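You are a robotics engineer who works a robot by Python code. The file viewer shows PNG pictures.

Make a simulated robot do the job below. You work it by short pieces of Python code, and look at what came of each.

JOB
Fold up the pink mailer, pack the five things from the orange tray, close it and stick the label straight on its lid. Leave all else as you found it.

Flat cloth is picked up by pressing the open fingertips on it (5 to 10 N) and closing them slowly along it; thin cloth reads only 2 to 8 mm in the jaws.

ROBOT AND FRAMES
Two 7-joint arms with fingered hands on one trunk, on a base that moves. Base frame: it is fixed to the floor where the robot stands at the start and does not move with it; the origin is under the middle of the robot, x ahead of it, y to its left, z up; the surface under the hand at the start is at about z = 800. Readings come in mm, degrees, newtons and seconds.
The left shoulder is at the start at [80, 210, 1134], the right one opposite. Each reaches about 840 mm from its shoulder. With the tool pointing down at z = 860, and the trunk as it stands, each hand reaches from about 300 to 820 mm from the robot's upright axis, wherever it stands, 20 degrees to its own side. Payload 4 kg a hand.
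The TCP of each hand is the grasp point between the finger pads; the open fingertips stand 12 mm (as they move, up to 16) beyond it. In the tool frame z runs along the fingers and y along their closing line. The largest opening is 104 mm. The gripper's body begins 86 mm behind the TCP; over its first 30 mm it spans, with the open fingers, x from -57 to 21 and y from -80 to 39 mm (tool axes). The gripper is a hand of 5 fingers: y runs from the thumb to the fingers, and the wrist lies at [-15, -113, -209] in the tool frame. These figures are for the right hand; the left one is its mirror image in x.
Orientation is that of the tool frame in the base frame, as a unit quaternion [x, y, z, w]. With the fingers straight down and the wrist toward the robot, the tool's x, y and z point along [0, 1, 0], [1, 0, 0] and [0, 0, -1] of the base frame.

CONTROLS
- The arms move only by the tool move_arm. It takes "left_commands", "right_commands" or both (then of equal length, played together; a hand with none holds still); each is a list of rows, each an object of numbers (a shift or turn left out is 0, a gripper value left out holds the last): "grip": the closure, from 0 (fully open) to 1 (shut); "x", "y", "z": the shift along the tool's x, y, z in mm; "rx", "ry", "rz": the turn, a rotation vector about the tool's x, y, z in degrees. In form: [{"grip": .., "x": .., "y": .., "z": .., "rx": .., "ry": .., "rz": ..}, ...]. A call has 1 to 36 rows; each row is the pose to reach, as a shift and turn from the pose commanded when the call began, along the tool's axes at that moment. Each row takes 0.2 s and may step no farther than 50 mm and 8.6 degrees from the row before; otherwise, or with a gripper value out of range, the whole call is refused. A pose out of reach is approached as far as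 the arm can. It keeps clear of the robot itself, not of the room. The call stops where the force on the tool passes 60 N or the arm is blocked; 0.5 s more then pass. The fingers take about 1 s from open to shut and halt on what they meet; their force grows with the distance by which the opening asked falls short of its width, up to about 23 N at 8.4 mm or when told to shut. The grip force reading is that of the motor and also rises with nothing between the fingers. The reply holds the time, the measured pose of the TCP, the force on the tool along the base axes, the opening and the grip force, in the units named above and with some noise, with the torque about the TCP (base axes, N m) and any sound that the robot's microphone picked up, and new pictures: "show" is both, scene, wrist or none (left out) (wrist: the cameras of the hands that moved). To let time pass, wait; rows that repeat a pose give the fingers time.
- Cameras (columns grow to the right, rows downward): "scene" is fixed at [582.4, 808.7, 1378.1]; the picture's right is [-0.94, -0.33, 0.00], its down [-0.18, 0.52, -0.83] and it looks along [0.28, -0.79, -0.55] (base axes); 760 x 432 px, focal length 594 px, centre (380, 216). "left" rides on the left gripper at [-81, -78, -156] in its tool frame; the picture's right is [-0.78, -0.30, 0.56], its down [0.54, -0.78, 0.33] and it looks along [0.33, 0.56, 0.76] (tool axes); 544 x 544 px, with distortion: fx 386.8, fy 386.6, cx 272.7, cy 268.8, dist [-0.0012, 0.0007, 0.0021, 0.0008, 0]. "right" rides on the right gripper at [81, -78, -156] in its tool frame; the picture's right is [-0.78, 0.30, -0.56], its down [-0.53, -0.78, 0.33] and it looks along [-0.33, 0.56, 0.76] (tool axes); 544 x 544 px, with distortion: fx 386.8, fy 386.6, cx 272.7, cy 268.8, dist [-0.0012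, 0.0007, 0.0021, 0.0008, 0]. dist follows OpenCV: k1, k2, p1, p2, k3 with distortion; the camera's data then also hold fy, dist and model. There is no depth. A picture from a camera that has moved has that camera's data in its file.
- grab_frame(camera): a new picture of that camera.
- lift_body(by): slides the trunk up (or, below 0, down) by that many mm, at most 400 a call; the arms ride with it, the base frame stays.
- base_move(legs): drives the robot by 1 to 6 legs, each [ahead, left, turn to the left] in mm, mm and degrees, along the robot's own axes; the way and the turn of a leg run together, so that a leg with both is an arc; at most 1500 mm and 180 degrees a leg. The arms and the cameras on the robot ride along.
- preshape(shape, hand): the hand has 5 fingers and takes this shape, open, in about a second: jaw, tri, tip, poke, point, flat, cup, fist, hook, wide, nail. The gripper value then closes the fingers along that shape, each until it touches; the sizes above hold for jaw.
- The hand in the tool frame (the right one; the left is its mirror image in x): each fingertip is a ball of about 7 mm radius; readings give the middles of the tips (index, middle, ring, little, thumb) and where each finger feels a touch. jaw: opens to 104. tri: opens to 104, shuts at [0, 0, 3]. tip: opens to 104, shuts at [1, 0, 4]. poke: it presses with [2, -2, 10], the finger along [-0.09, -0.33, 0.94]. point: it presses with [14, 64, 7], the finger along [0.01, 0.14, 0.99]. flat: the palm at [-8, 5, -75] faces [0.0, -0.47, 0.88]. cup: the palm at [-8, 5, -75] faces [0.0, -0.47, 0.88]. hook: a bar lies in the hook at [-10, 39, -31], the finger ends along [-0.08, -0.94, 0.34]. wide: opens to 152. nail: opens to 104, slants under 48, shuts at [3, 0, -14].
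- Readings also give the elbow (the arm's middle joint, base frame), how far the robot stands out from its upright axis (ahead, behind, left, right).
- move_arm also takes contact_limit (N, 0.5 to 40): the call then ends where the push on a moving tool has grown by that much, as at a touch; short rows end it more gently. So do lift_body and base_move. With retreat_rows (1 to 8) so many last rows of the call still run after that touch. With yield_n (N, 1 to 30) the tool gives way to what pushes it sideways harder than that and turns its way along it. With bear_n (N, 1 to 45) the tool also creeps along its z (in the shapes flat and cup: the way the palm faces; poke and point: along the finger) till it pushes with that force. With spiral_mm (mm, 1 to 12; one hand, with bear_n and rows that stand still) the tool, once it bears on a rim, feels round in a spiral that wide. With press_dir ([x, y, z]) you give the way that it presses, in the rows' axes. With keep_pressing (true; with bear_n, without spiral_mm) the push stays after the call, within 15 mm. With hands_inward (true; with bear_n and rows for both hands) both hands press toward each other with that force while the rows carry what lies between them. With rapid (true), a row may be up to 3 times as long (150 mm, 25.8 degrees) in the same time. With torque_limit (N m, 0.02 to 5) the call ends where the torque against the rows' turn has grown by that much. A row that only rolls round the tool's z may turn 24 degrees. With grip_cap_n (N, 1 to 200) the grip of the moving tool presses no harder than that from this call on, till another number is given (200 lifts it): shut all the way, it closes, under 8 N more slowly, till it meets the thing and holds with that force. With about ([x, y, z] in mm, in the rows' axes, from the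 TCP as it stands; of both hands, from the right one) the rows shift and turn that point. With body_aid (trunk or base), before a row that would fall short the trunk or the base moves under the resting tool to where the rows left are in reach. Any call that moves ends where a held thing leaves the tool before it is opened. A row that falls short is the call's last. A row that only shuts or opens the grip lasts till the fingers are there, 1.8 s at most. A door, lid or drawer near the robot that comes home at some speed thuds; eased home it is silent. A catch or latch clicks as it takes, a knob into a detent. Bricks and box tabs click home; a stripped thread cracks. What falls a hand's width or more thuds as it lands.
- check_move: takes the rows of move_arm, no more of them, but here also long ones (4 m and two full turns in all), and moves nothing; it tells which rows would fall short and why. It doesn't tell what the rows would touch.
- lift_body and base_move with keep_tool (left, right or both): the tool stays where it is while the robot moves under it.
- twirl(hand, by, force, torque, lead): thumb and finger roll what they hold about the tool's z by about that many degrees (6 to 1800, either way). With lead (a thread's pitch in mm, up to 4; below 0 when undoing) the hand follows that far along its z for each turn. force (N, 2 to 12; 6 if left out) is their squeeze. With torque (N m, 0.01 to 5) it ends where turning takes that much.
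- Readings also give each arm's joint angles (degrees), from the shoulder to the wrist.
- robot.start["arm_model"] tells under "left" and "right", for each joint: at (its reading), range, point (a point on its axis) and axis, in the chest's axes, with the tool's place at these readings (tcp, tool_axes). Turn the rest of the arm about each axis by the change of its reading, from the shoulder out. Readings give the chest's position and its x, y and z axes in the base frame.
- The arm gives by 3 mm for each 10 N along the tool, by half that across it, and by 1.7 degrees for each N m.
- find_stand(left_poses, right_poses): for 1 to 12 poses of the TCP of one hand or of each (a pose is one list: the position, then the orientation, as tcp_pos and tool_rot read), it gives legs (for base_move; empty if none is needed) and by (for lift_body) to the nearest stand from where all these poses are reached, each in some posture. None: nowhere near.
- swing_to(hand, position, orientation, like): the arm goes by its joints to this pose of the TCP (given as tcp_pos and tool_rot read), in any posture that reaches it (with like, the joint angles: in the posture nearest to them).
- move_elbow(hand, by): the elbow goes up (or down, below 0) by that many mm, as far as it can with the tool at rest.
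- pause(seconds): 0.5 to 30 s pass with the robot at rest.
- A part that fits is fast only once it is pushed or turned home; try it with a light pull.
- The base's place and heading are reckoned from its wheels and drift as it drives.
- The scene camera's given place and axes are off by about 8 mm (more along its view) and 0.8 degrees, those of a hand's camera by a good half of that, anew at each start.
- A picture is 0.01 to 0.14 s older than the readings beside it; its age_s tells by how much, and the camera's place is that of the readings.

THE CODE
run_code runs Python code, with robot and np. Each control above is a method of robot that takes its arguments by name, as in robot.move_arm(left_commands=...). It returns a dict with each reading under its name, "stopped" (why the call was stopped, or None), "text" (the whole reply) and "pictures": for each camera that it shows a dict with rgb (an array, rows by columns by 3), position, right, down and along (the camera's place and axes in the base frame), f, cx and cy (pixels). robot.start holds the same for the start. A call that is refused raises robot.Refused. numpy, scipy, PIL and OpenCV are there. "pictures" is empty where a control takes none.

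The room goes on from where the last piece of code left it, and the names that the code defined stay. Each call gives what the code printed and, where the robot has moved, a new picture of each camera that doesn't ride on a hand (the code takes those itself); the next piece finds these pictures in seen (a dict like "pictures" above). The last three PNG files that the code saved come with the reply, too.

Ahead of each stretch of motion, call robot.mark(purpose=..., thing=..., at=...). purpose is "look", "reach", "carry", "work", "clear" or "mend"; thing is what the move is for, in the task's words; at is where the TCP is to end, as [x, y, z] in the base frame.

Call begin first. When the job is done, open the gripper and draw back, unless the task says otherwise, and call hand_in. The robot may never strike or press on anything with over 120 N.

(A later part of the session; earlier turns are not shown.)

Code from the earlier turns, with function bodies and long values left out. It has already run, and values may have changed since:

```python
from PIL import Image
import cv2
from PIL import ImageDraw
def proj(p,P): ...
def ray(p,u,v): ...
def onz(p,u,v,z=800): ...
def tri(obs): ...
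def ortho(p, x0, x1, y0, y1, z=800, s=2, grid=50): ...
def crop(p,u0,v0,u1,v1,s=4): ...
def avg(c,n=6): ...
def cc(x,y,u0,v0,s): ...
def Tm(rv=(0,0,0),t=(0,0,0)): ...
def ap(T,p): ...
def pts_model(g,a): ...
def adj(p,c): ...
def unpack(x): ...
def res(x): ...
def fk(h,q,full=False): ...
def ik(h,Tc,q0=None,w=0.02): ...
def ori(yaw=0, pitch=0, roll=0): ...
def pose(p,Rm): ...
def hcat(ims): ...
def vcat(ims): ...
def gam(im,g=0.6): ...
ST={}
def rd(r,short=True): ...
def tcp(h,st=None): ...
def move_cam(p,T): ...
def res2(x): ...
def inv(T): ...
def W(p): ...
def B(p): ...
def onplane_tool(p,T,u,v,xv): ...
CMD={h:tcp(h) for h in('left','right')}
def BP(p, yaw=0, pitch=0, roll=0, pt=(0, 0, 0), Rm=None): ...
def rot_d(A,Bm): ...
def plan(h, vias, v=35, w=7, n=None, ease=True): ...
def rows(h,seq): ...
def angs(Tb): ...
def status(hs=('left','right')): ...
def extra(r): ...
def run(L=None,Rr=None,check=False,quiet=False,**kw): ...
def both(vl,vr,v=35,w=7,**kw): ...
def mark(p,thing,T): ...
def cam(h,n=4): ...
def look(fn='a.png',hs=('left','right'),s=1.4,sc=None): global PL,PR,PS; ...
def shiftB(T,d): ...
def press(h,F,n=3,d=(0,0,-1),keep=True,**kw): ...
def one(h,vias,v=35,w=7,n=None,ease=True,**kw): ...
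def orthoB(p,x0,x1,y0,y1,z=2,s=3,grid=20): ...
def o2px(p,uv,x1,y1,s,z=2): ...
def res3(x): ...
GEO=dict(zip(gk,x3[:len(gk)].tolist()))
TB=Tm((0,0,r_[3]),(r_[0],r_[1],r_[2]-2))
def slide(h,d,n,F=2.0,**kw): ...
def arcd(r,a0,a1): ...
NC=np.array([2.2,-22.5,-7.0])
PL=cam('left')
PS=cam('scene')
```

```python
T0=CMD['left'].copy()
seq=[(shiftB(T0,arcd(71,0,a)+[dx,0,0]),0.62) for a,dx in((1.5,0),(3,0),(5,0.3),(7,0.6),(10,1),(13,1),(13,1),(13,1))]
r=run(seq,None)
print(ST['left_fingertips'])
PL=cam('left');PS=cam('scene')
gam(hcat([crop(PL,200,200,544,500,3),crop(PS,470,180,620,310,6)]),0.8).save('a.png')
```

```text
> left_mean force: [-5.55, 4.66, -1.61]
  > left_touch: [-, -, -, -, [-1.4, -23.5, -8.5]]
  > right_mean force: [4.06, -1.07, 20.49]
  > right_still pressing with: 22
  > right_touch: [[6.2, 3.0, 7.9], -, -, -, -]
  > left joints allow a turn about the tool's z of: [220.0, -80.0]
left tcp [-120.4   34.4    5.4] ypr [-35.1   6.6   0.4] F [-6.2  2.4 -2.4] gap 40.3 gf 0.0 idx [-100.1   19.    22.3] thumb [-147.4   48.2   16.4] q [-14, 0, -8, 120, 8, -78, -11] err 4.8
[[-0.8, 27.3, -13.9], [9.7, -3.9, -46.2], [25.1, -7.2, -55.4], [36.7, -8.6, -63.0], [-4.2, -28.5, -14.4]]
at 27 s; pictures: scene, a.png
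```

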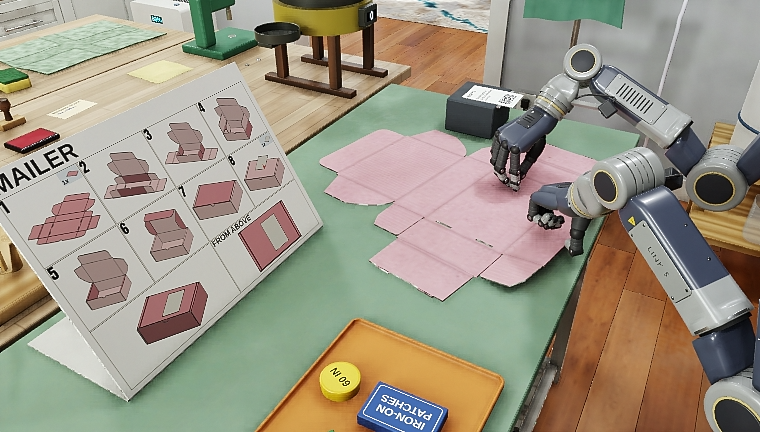

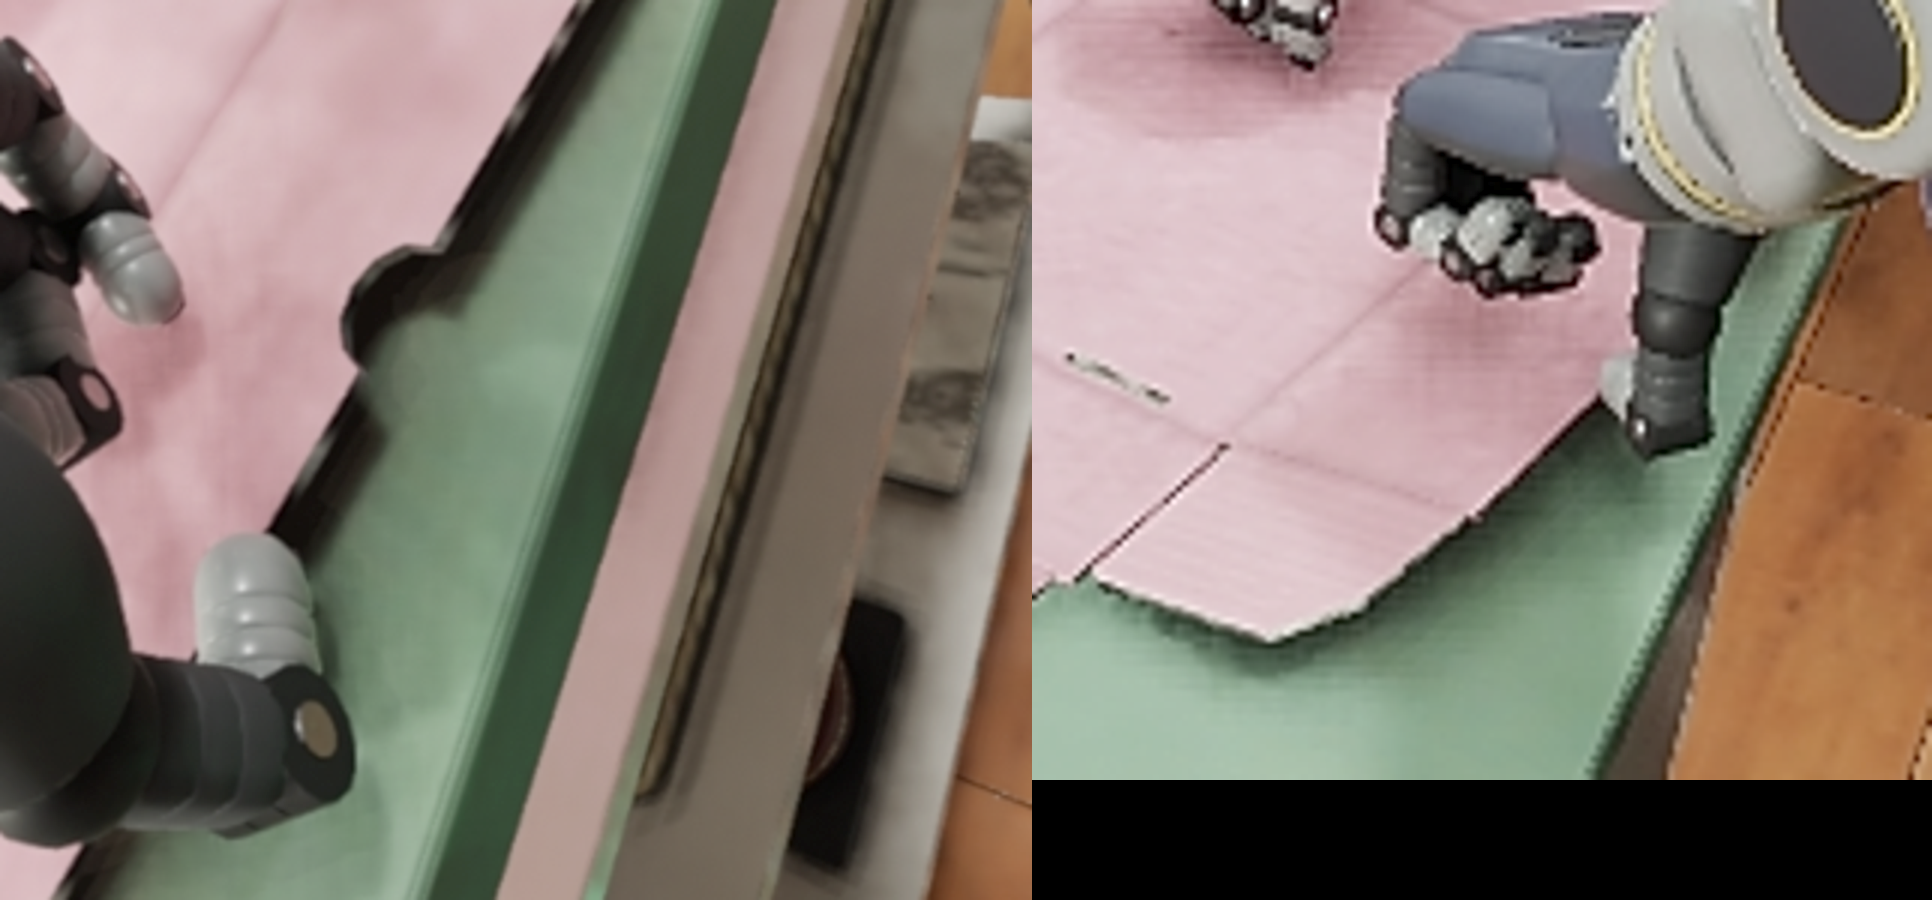

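```python
def slotpose(p,show=None,s=3):
    im=np.asarray(orthoB(p,-110,110,-150,150,z=2,s=s,grid=0)).astype(float)
    dark=((im[...,0]-im[...,1])<8)&(im.sum(-1)>30)
    n,lab,stt,cen=cv2.connectedComponentsWithStats(dark.astype(np.uint8))
    src=[];dst=[]
    for i in range(1,n):
        w_,h_,a_=stt[i,2]/s,stt[i,3]/s,stt[i,4]/s/s
        if 27<h_<37 and w_<11 and 50<a_<220:
            X=110-cen[i,1]/s;Y=150-cen[i,0]/s
            src.append([np.sign(X)*41,np.sign(Y)*113.9]);dst.append([X,Y])
    src=np.array(src);dst=np.array(dst); print('slots',dst.round(1).tolist())
    if len(src)<2: return None
    a=src-src.mean(0);b=dst-dst.mean(0); th=np.arctan2((a[:,0]*b[:,1]-a[:,1]*b[:,0]).sum(),(a*b).sum())
    Rm=np.array([[np.cos(th),-np.sin(th)],[np.sin(th),np.cos(th)]]); t=dst.mean(0)-Rm@src.mean(0)
    print('shift',t,'turn',round(np.degrees(th),2)); return Tm((0,0,np.degrees(th)),(t[0],t[1],0))
PR=cam('right'); D=slotpose(PR)
orthoB(PR,-160,120,-160,200,s=2.5).save('a.png')
```

```text
slots [[40.2, -116.7], [-40.8, -114.8]]
shift [ 2.3 -1.9] turn -1.3
at 27 s; pictures: a.png
```

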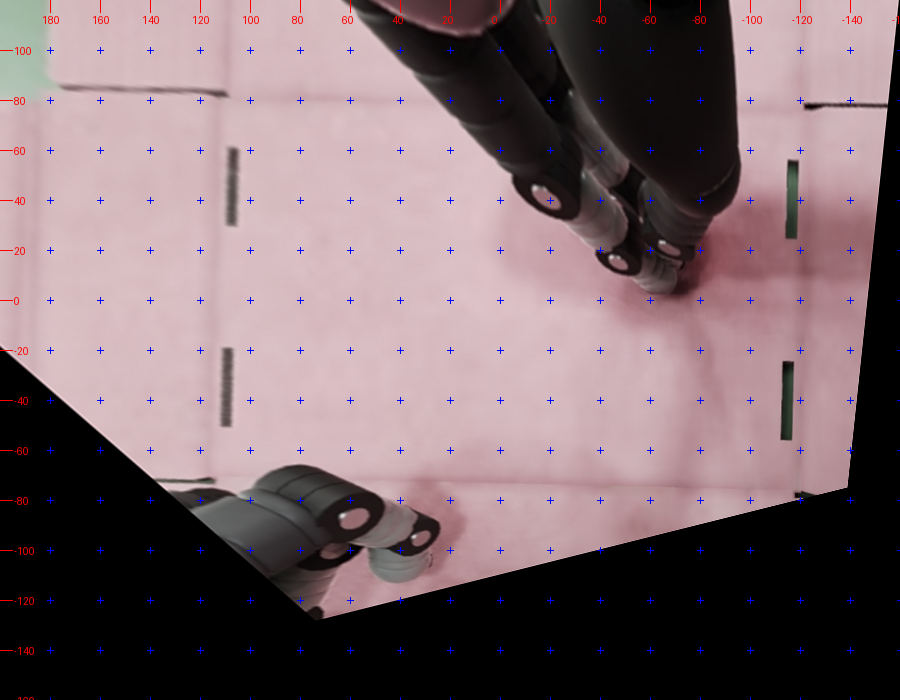

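```python
TB=TB@D; status()
T0=CMD['left'].copy()
mark('work','pink mailer (front wall)',shiftB(T0,arcd(70,10,55)))
seq=[]
for a,k in((13,.2),(18,.45),(25,.7),(33,.9),(41,1),(49,1),(55,1),(55,1),(55,1)):
    e=np.array([np.cos(np.radians(a)),0,-np.sin(np.radians(a))])   # toward the hinge
    pre=np.array([-3.5,2.2,-2.0])   # take out the old preload, keep 2 mm toward the hinge
    seq.append((shiftB(T0,arcd(70,10,a)+k*(pre+2.0*e)),0.62))
r=run(seq,None)
print(ST['left_fingertips'])
look(sc=(400,110,660,320,5))
```

```text
left tcp [-123.5   33.5    5.4] ypr [-33.8   6.6   0.4] F [-6.3  2.2 -2.4] gap 40.3 gf 0.0 idx [-102.8   18.6   22.3] thumb [-150.8   46.7   16.4] q [-14, 0, -8, 120, 8, -78, -11] err 4.8
right tcp [ 16.4 -66.4  12. ] ypr [70.7  6.1 -0.8] F [ 5.   1.9 21.5] gap 0.1 gf 23.3 idx [  8.5 -62.3   8.4] thumb [ 17.8 -64.   12.2] q [0, 34, -3, 79, 41, -92, -59] err 4.1
  > left_mean force: [-4.6, 4.37, 0.77]
  > left_touch: [-, -, -, -, [-1.7, -22.3, -9.5]]
  > right_mean force: [4.91, 0.0, 21.6]
  > right_still pressing with: 22
  > right_touch: [[4.7, 1.9, 6.1], -, -, -, -]
  > left joints allow a turn about the tool's z of: [210.0, -220.0]
left tcp [-95.9  35.9  48.4] ypr [-33.6   6.7   0.3] F [-6.3  1.7  1.2] gap 40.9 gf 0.1 idx [-75.2  21.1  65.4] thumb [-123.1   47.2   61.4] q [-13, 11, -7, 119, 11, -88, -11] err 3.0
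[[-0.8, 27.3, -13.9], [9.7, -3.9, -46.2], [25.1, -7.2, -55.4], [36.7, -8.6, -63.0], [-5.5, -27.2, -16.3]]
at 31 s; pictures: scene, a.png, s.png
```

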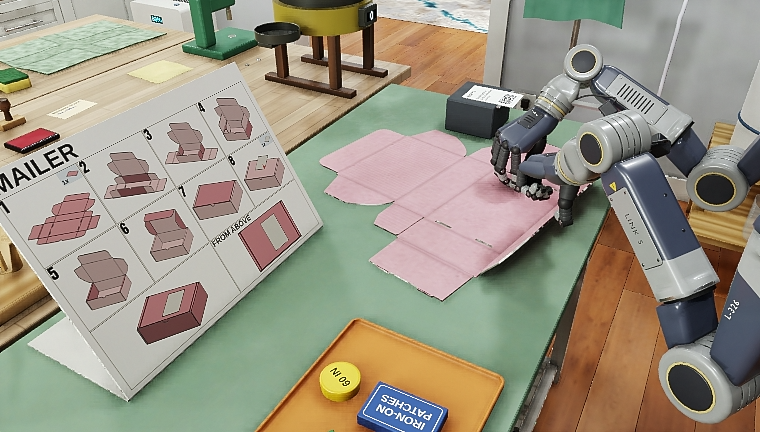

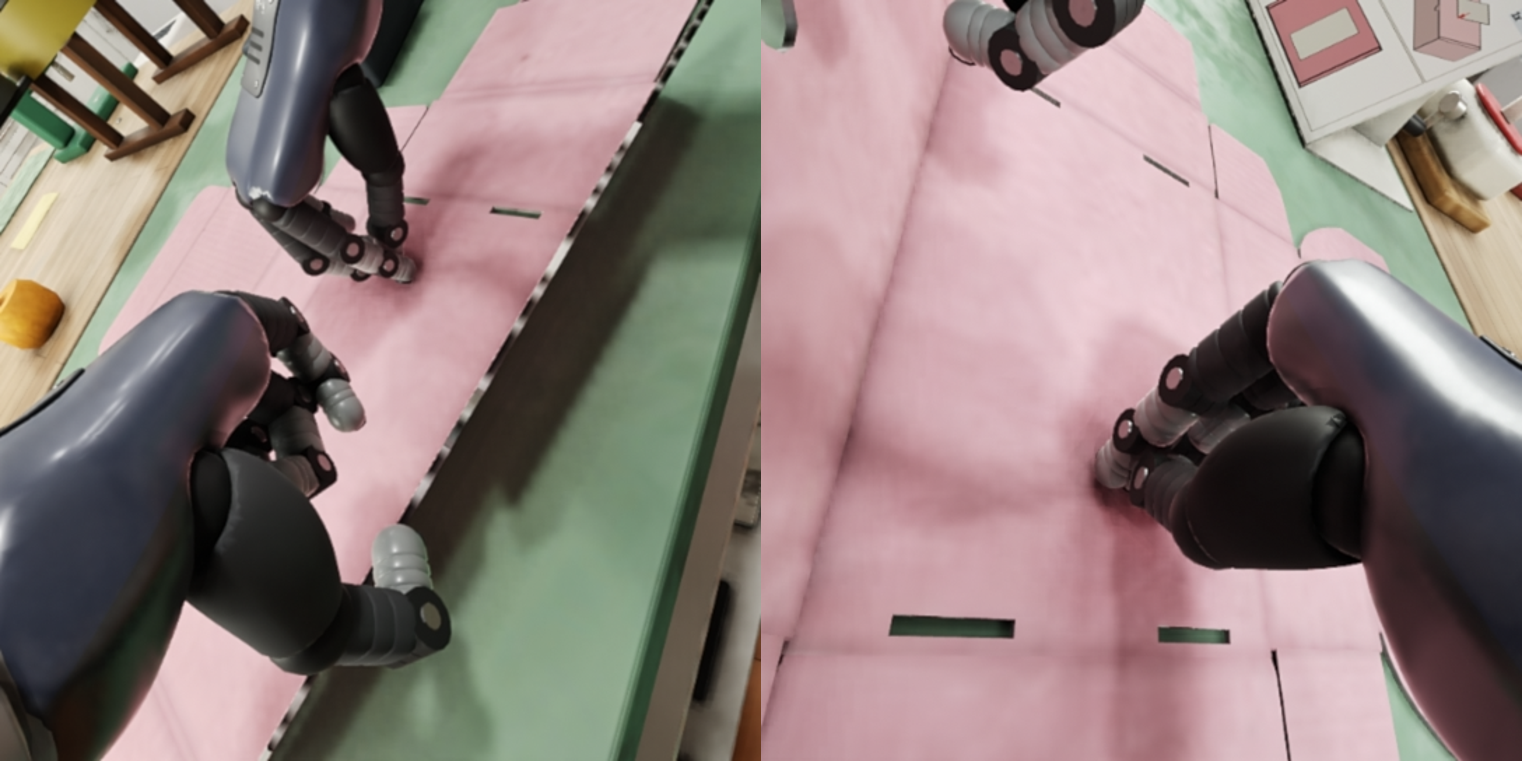

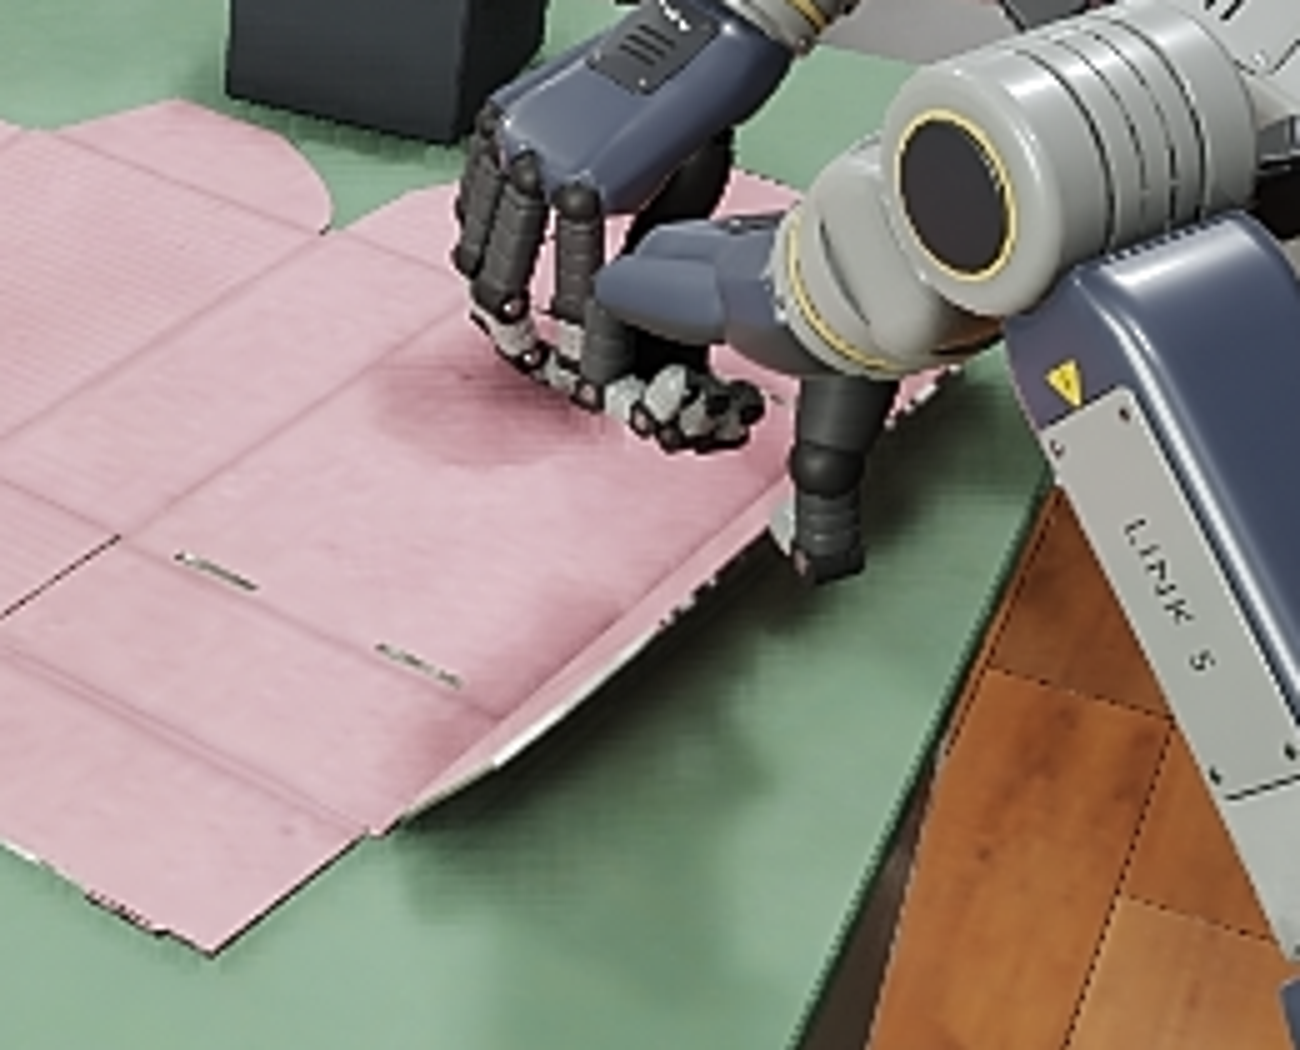

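```python
THL=np.array([-1.8,-27.3,-15.1])
def frontC(th,r,n,Y,H=(-77.5,-1)):
    t=np.radians(th); return (H[0]-r*np.cos(t)-n*np.sin(t),Y,H[1]+r*np.sin(t)-n*np.cos(t))
vias=[BP(frontC(th,r,n,Y),yaw,6.5,pt=THL) for th,r,n,Y,yaw in[(66,76,3,50,-29),(76,74,7,51,-22),(86,67,9,52,-16),(96,60,9,53,-12),(107,58,8.5,53,-10)]]
mark('work','pink mailer (front wall)',vias[-1])
s=plan('left',vias,v=8,w=4)
r=run(s+s[-1:]*2,None)
def wallang(C,H=(-77.5,-1),n=9.3):
    d=np.array([H[0]-C[0],C[2]-H[1]]); return np.degrees(np.arctan2(d[1],d[0])+np.arcsin(n/np.linalg.norm(d)))
print('wall angle by thumb',wallang(ap(inv(TB)@tcp('left'),ST['left_fingertips'][4])))
Pa=cam('left'); Sa=cam('scene')
r=one('left',[BP(frontC(92,59,9,53),-10,6.5,pt=THL),BP(frontC(75,60,9,53),-10,6.5,pt=THL)],v=12)
look(sc=(400,110,660,320,5))
```

```text
> left_mean force: [-4.72, -0.05, 2.14]
  > left_touch: [-, -, -, -, [2.0, -23.0, -7.1]]
  > right_mean force: [4.35, 1.17, 22.07]
  > right_still pressing with: 22
  > right_touch: [[5.0, 2.0, 6.1], [-6.7, 1.2, 5.6], -, -, -]
  > left joints allow a turn about the tool's z of: [220.0, -190.0]
left tcp [-41.4  49.4  42.7] ypr [-10.4   6.1  -0.3] F [-4.9 -1.4  1.8] gap 39.8 gf 0.0 idx [-16.3  44.1  59.4] thumb [-70.8  52.   55. ] q [-17, 17, -8, 111, -7, -86, 12] err 2.8
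wall angle by thumb 106.34656181922166
  > left_touch: [-, -, -, -, [-0.9, -20.9, -16.3]]
  > right_still pressing with: 22
  > right_touch: [[5.1, 1.8, 5.7], [-5.9, 1.0, 6.3], -, -, -]
  > left joints allow a turn about the tool's z of: [230.0, -190.0]
left tcp [-75.5  50.   41.9] ypr [-10.4   6.2  -0.3] F [ 0.2 -0.1 -0.7] gap 39.9 gf 0.1 idx [-50.4  44.7  58.7] thumb [-103.6   51.7   54.2] q [-18, 12, -9, 117, -9, -86, 14] err 2.6
at 38 s; pictures: scene, a.png, s.png
```

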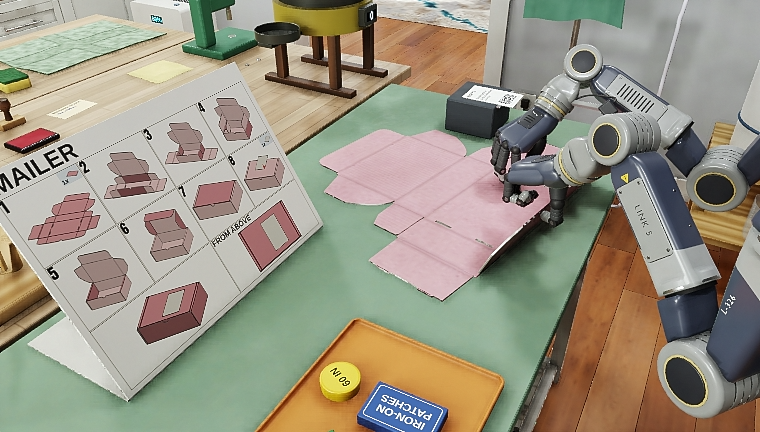

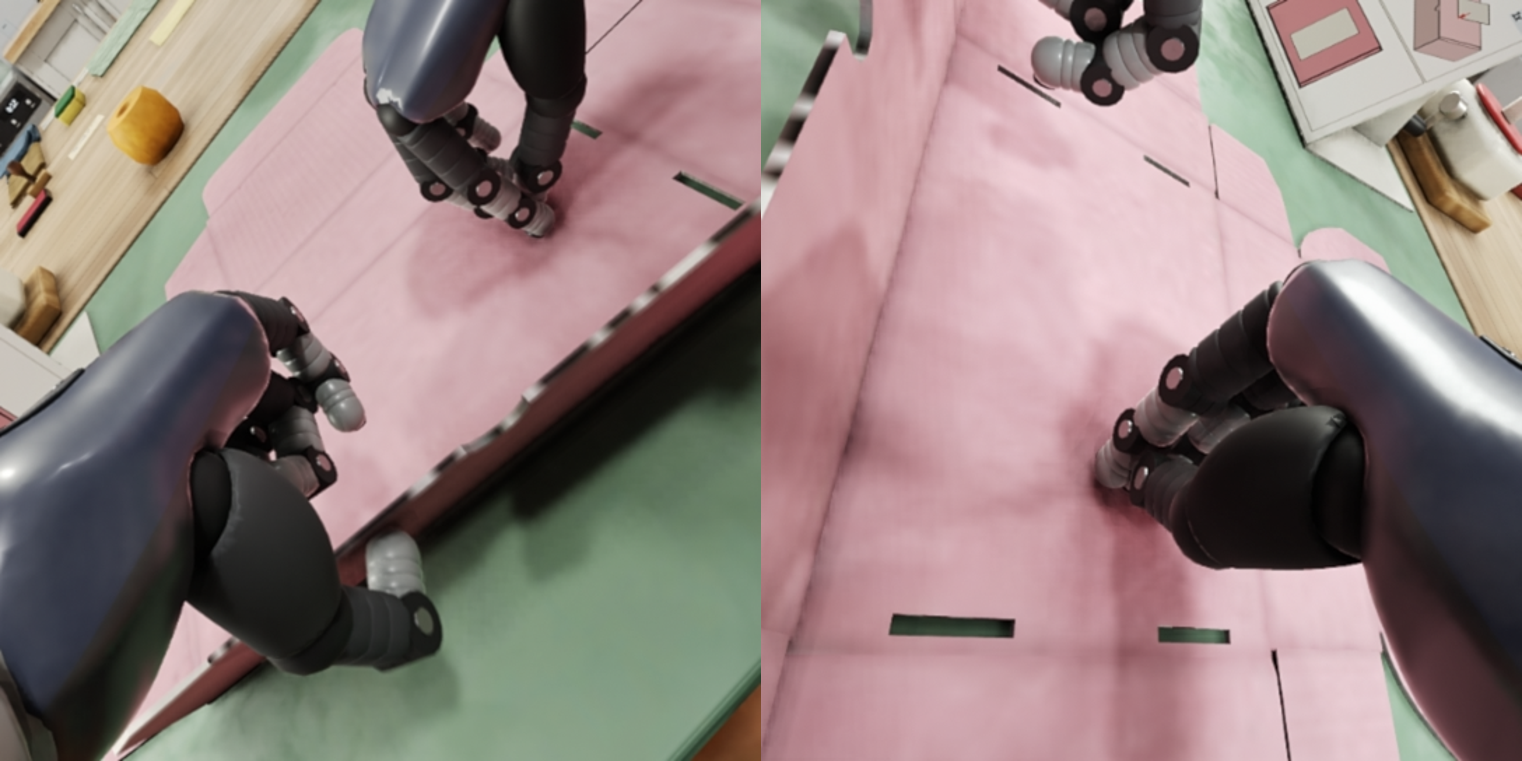

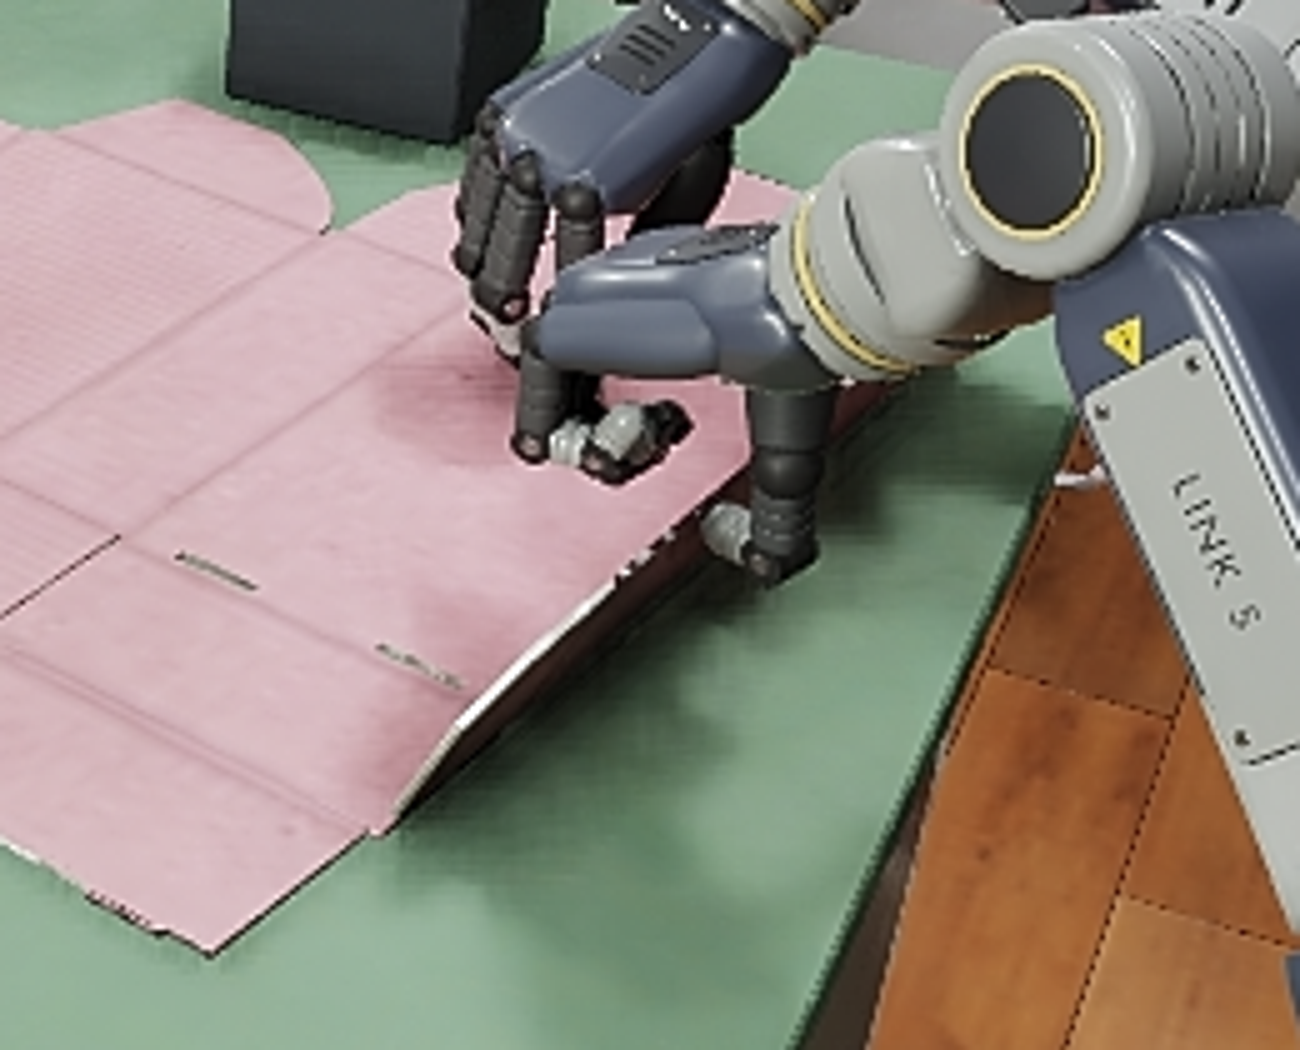

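```python
vias=[BP(frontC(th,r,n,53),-10,p_,pt=THL) for th,r,n,p_ in[(95,59,9,6.5),(113,58,8.5,5),(131,57,8.5,2)]]
mark('work','pink mailer (front wall)',vias[-1])
s=plan('left',vias,v=11,w=4)
r=run(s+s[-1:]*2,None)
Pa=cam('left'); Sa=cam('scene'); Ra=cam('right')
print('wall angle by thumb',wallang(ap(inv(TB)@tcp('left'),ST['left_fingertips'][4])))
r=one('left',[BP(frontC(105,59,9,53),-10,5,pt=THL),BP(frontC(78,62,9,53),-10,6.5,pt=THL)],v=16)
look(sc=(400,110,660,320,5))
g=GEO
def panels(a):
    # polygons of the blank in the box frame for crease angles a (degrees)
    A=dict(F=0,B=0,Lo=0,Ro=0,Lt=0,Rt=0,Li=0,Ri=0,eLF=0,eRF=0,eLB=0,eRB=0,lid=0,dL=0,dR=0,tuck=0); A.update(a); a=A
    hd=77.5;z=1.2;P={}
    q=lambda T,l:ap(T,[[x,y,0] for x,y in l])
    P['base']=q(Tm(t=(0,0,z)),[(-hd,-121),(hd,-121),(hd,121),(-hd,121)])
    Tw={}
    for fn,f in(('F',-1),('B',1)):
        Tw[fn]=Tm((0,-f*a[fn],0),(f*hd,0,z)); H=72.7 if fn=='F' else 74.5
        P[fn]=q(Tw[fn],[(0,-118),(f*H,-118),(f*H,118),(0,118)])
    Tl=Tw['B']@Tm((0,-a['lid'],0),(74.5,0,0)); P['lid']=q(Tl,[(0,-110),(149,-110),(149,110),(0,110)])
    P['tuck']=q(Tl@Tm((0,-a['tuck'],0),(149,0,0)),[(0,-106),(45,-106),(58,-93),(58,93),(45,106),(0,106)])
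    for sn,s in(('L',1),('R',-1)):
        To=Tm((s*a[sn+'o'],0,0),(0,s*121,z)); Tt=To@Tm((s*a[sn+'t'],0,0),(0,s*72.8,0)); Ti=Tt@Tm((s*a[sn+'i'],0,0),(0,s*7,0))
        P[sn+'o']=q(To,[(-78.6,0),(-78.6,s*72.8),(78.6,s*72.8),(78.6,0)]); P[sn+'i']=q(Ti,[(-74,0),(-71.3,s*69.7),(71.3,s*69.7),(74,0)])
        for fn,f in(('F',-1),('B',1)):
            P['e'+sn+fn]=q(Tw[fn]@Tm((s*a['e'+sn+fn],0,0),(0,s*118,0)),[(f*3,0),(f*3,s*68),(f*7,s*72),(f*54.5,s*72),(f*67.4,s*47),(f*71.6,0)])
        P['d'+sn]=q(Tl@Tm((s*a['d'+sn],0,0),(0,s*110,0)),[(2,0),(6,s*16),(16,s*31),(36,s*48),(64.9,s*63),(120.2,s*63),(144,0)])
    return P
def overlay(p,a,box=None,s=2,only=None,col=(0,0,255)):
    box=box or(0,0,p['rgb'].shape[1],p['rgb'].shape[0]); im=crop(p,*box,s); d=ImageDraw.Draw(im)
    for k,Pn in panels(a).items():
        if only and k not in only: continue
        Pw=W(Pn)
        for i in range(len(Pw)):
            L=np.linspace(Pw[i],Pw[(i+1)%len(Pw)],12); L=L[(L-p['position'])@p['along']>25]
            if len(L)<2: continue
            uv=(proj(p,L)-box[:2]+0.5)*s; uv=np.clip(uv,-3000,3000); d.line([tuple(x) for x in uv],fill=col,width=1)
    return im
hcat([overlay(Sa,dict(F=130),(400,150,600,310),4),overlay(PS,dict(F=90),(400,150,600,310),4)]).save('s.png')
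```

```text
> left_mean force: [-3.04, 2.0, 2.12]
  > left_touch: [-, -, -, -, [0.3, -22.0, -6.5]]
  > right_mean force: [4.35, 0.37, 21.67]
  > right_still pressing with: 22
  > right_touch: [[5.0, 2.0, 6.2], [-6.9, 1.4, 5.4], -, -, -]
  > left joints allow a turn about the tool's z of: [200.0, -180.0]
left tcp [-20.6  49.9  33.6] ypr [-10.2   2.1  -0.4] F [-4.3  0.1  2.4] gap 39.9 gf 0.0 idx [ 5.6 44.5 48.5] thumb [-49.2  52.4  48. ] q [-16, 22, -6, 103, -5, -87, 11] err 1.8
wall angle by thumb 129.4631157660201
  > right_still pressing with: 22
  > right_touch: [[5.5, 2.2, 6.0], [-6.7, 1.1, 5.6], -, -, -]
  > left joints allow a turn about the tool's z of: [230.0, -190.0]
left tcp [-70.6  48.2  44.7] ypr [-10.1   6.2  -0.3] F [-1.   0.7  0.3] gap 39.9 gf 0.1 idx [-45.5  43.   61.5] thumb [-100.    51.2   56.5] q [-19, 13, -9, 117, -10, -87, 14] err 1.9
at 44 s; pictures: scene, a.png, s.png
```

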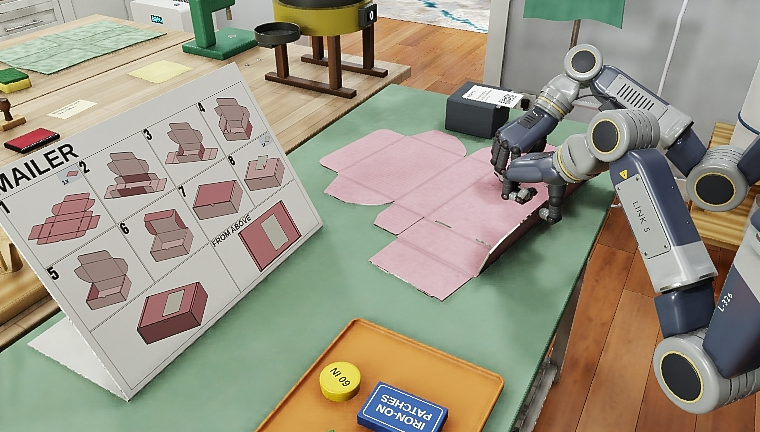

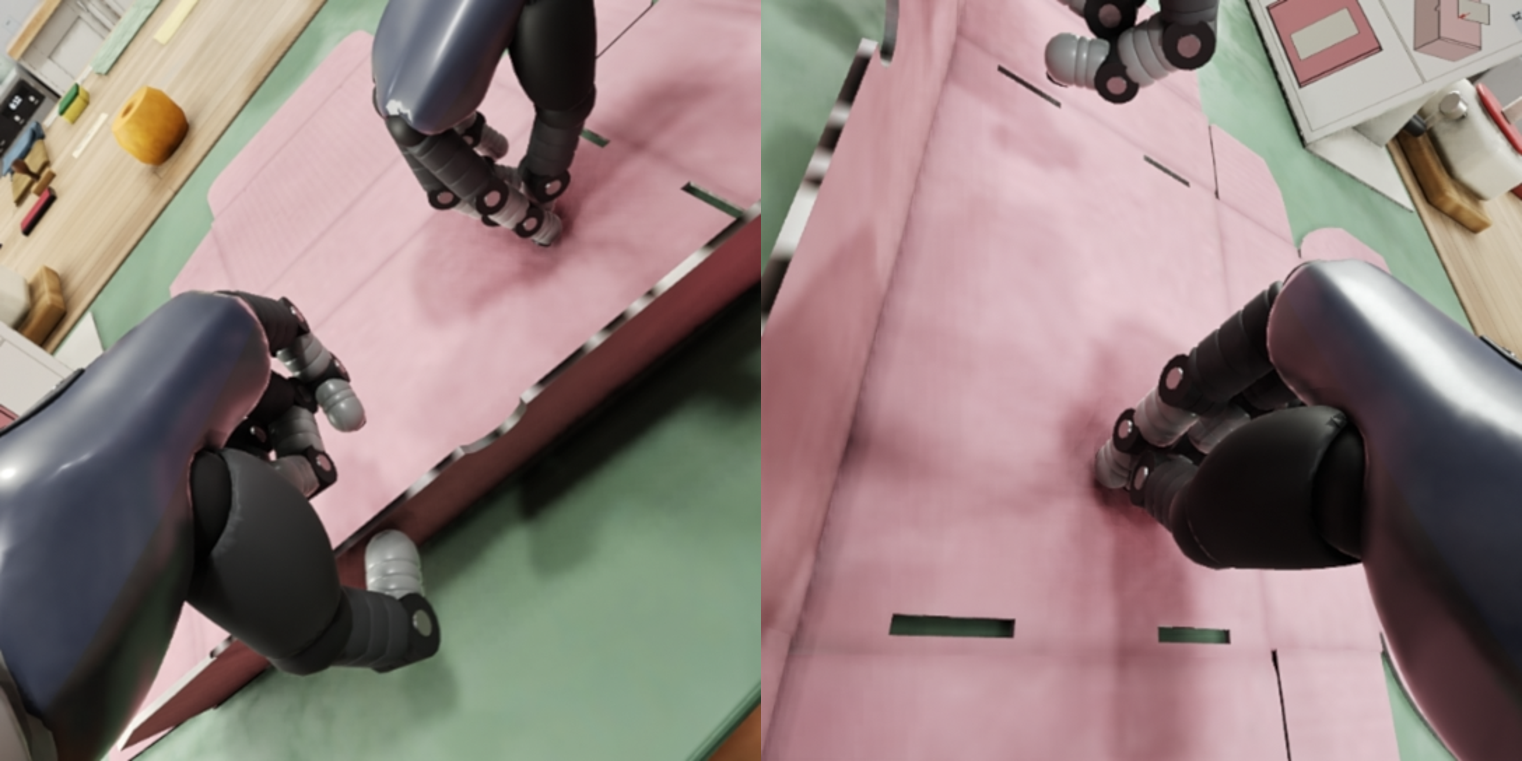

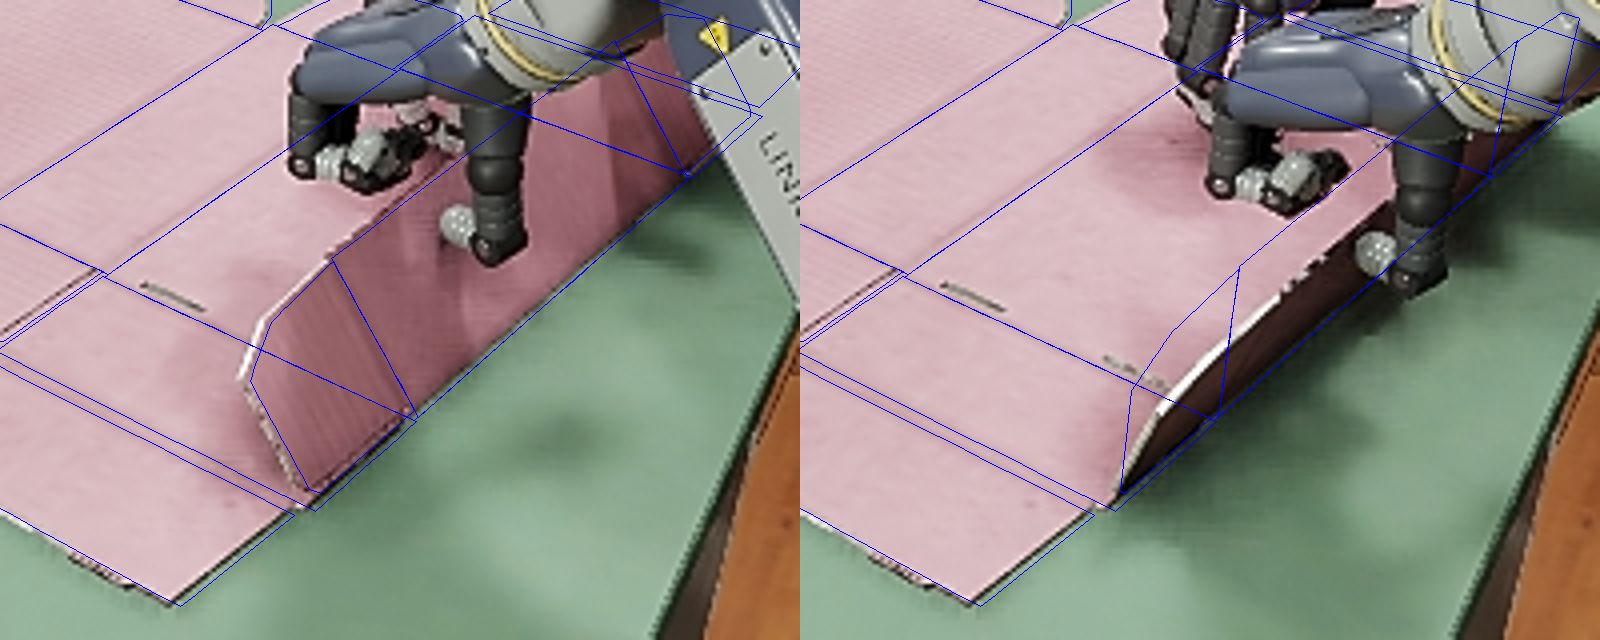

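```python
vias=[BP(frontC(th,r,n,53),-10,p_,pt=THL) for th,r,n,p_ in[(105,59,9,6),(132,57,8.5,2),(156,55,8,0)]]
mark('work','pink mailer (front wall)',vias[-1])
s=plan('left',vias,v=14,w=4)
r=run(s+s[-1:]*5,None)
Pa=cam('left'); Sa=cam('scene'); Ra=cam('right')
print('wall angle by thumb',wallang(ap(inv(TB)@tcp('left'),ST['left_fingertips'][4])))
r=one('left',[BP(frontC(130,58,9,53),-10,3,pt=THL),BP(frontC(100,62,9,53),-10,5,pt=THL),BP(frontC(74,68,9,55),-10,6.5,pt=THL)],v=20)
look(sc=(400,110,660,320,5))
hcat([overlay(Sa,dict(F=155),(400,150,600,310),4),overlay(PS,dict(F=90),(400,150,600,310),4)]).save('s.png')
```

```text
> left_mean force: [-14.24, 7.47, 21.87]
  > left_touch: [-, -, -, -, [0.8, -23.8, -6.8]]
  > right_mean force: [5.91, -1.48, 20.54]
  > right_still pressing with: 22
  > right_touch: [[5.2, 2.1, 6.5], -, -, -, -]
  > left joints allow a turn about the tool's z of: [190.0, -170.0]
left tcp [-8.7 49.5 22.5] ypr [-10.2  -0.3  -0.1] F [-16.    1.4  21.6] gap 40.3 gf 0.1 idx [18.1 43.9 36.2] thumb [-37.   52.3  38.3] q [-16, 25, -6, 98, -4, -87, 10] err 10.4
wall angle by thumb 145.33434451089673
  > right_still pressing with: 22
  > left joints allow a turn about the tool's z of: [230.0, -190.0]
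left tcp [-78.   51.3  48.3] ypr [-10.    6.3  -0.1] F [-0.1 -1.   0.5] gap 38.3 gf 0.1 idx [-52.9  46.   65.1] thumb [-106.2   55.2   60.3] q [-18, 12, -9, 118, -10, -88, 14] err 2.6
at 51 s; pictures: scene, a.png, s.png
```

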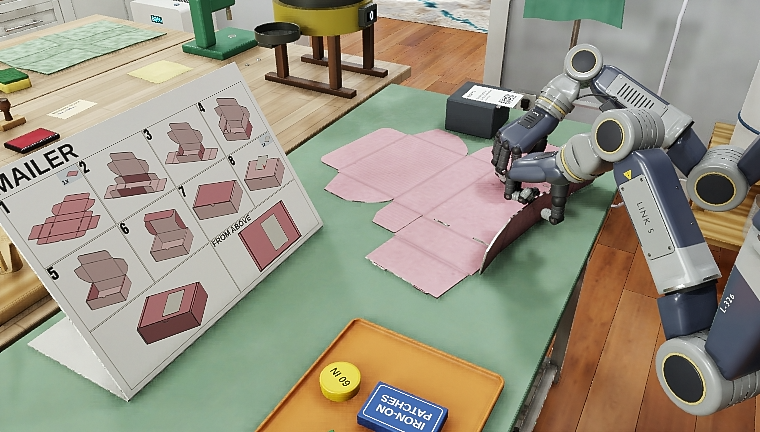

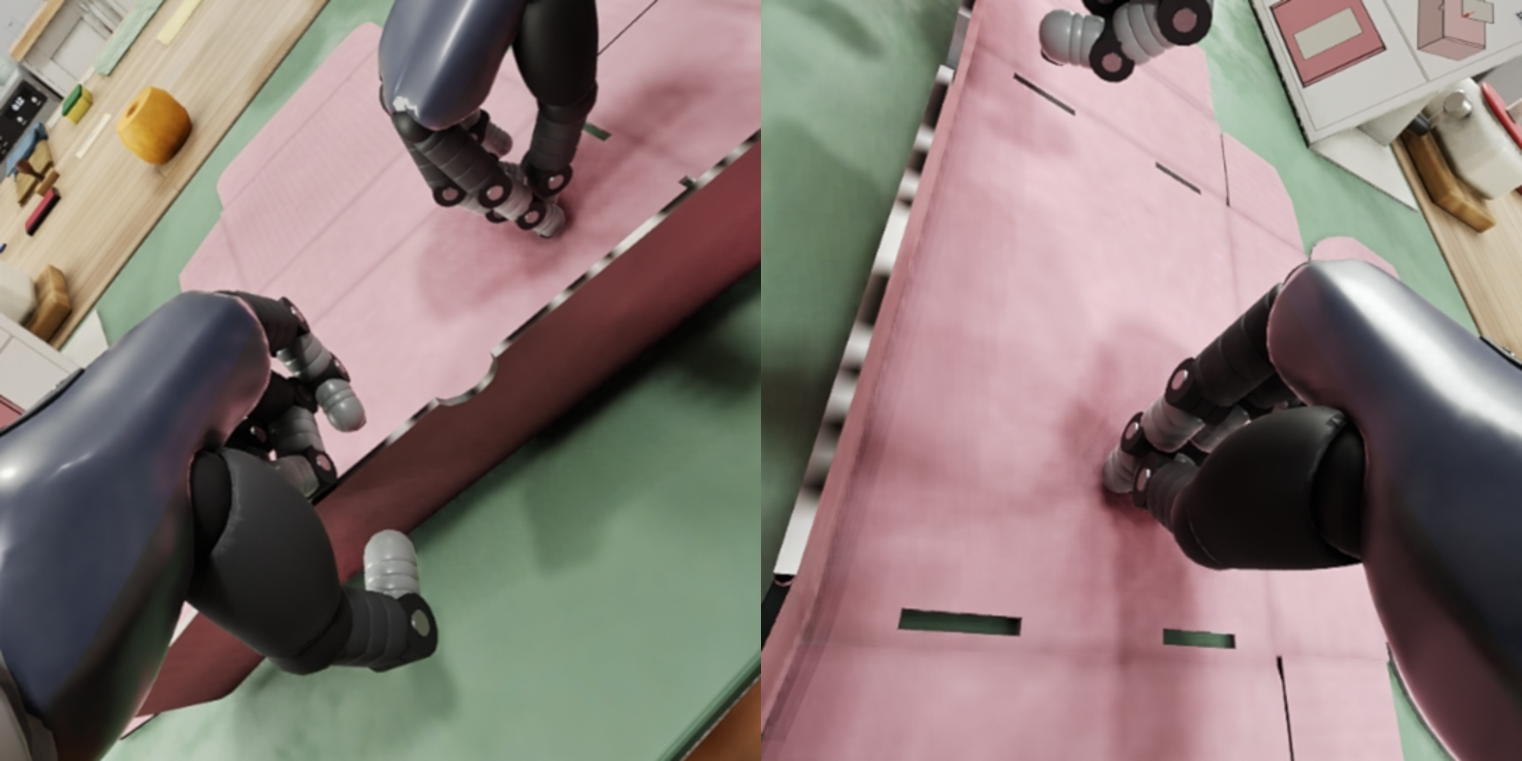

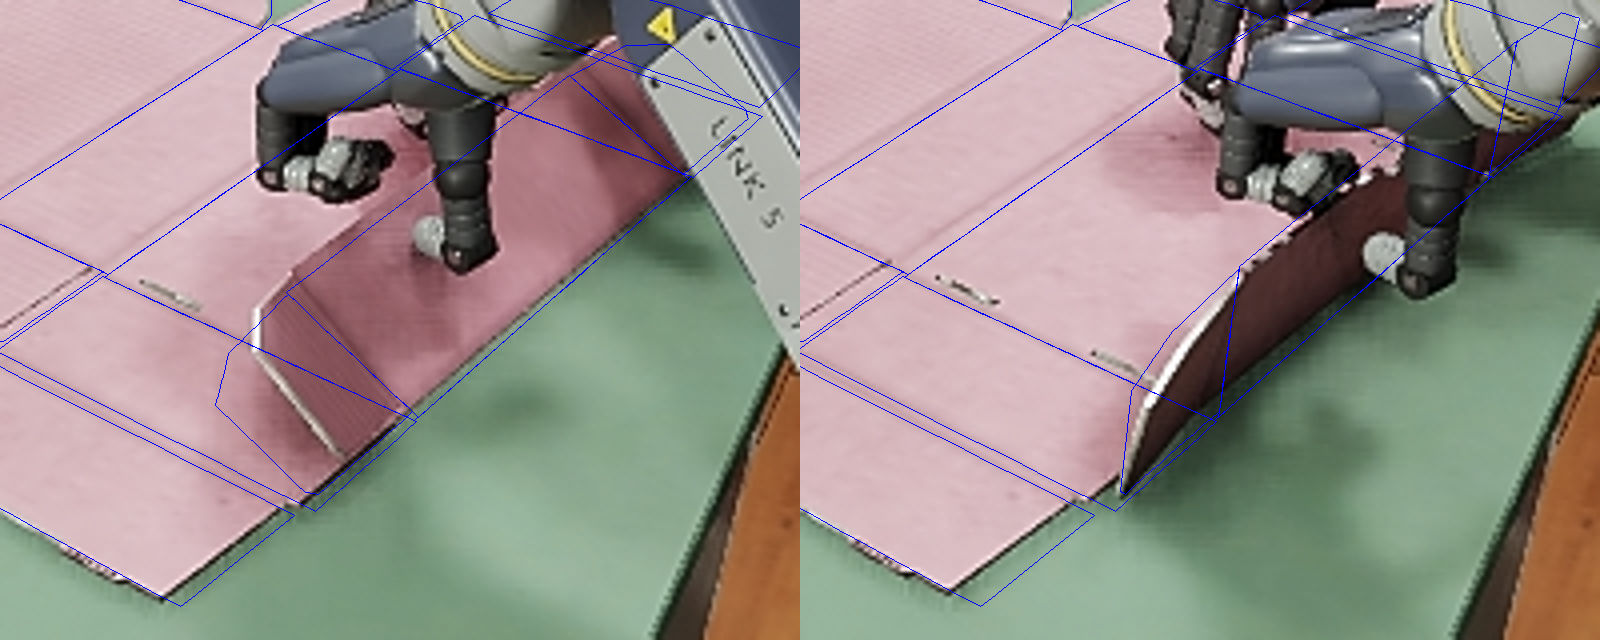

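```python
D=slotpose(PR); TB=TB@D
hcat([Image.fromarray(Pa['rgb']).resize((760,760),Image.BICUBIC),Image.fromarray(Ra['rgb']).resize((760,760),Image.BICUBIC)]).save('a.png')
hcat([overlay(PL,dict(F=90),None,2).resize((800,800)),overlay(PS,dict(F=90),(410,140,610,310),4)]).save('b.png')
```

```text
slots [[41.8, -116.0], [-39.7, -114.0]]
shift [ 3.8 -1.2] turn -1.39
at 51 s; pictures: a.png, b.png
```

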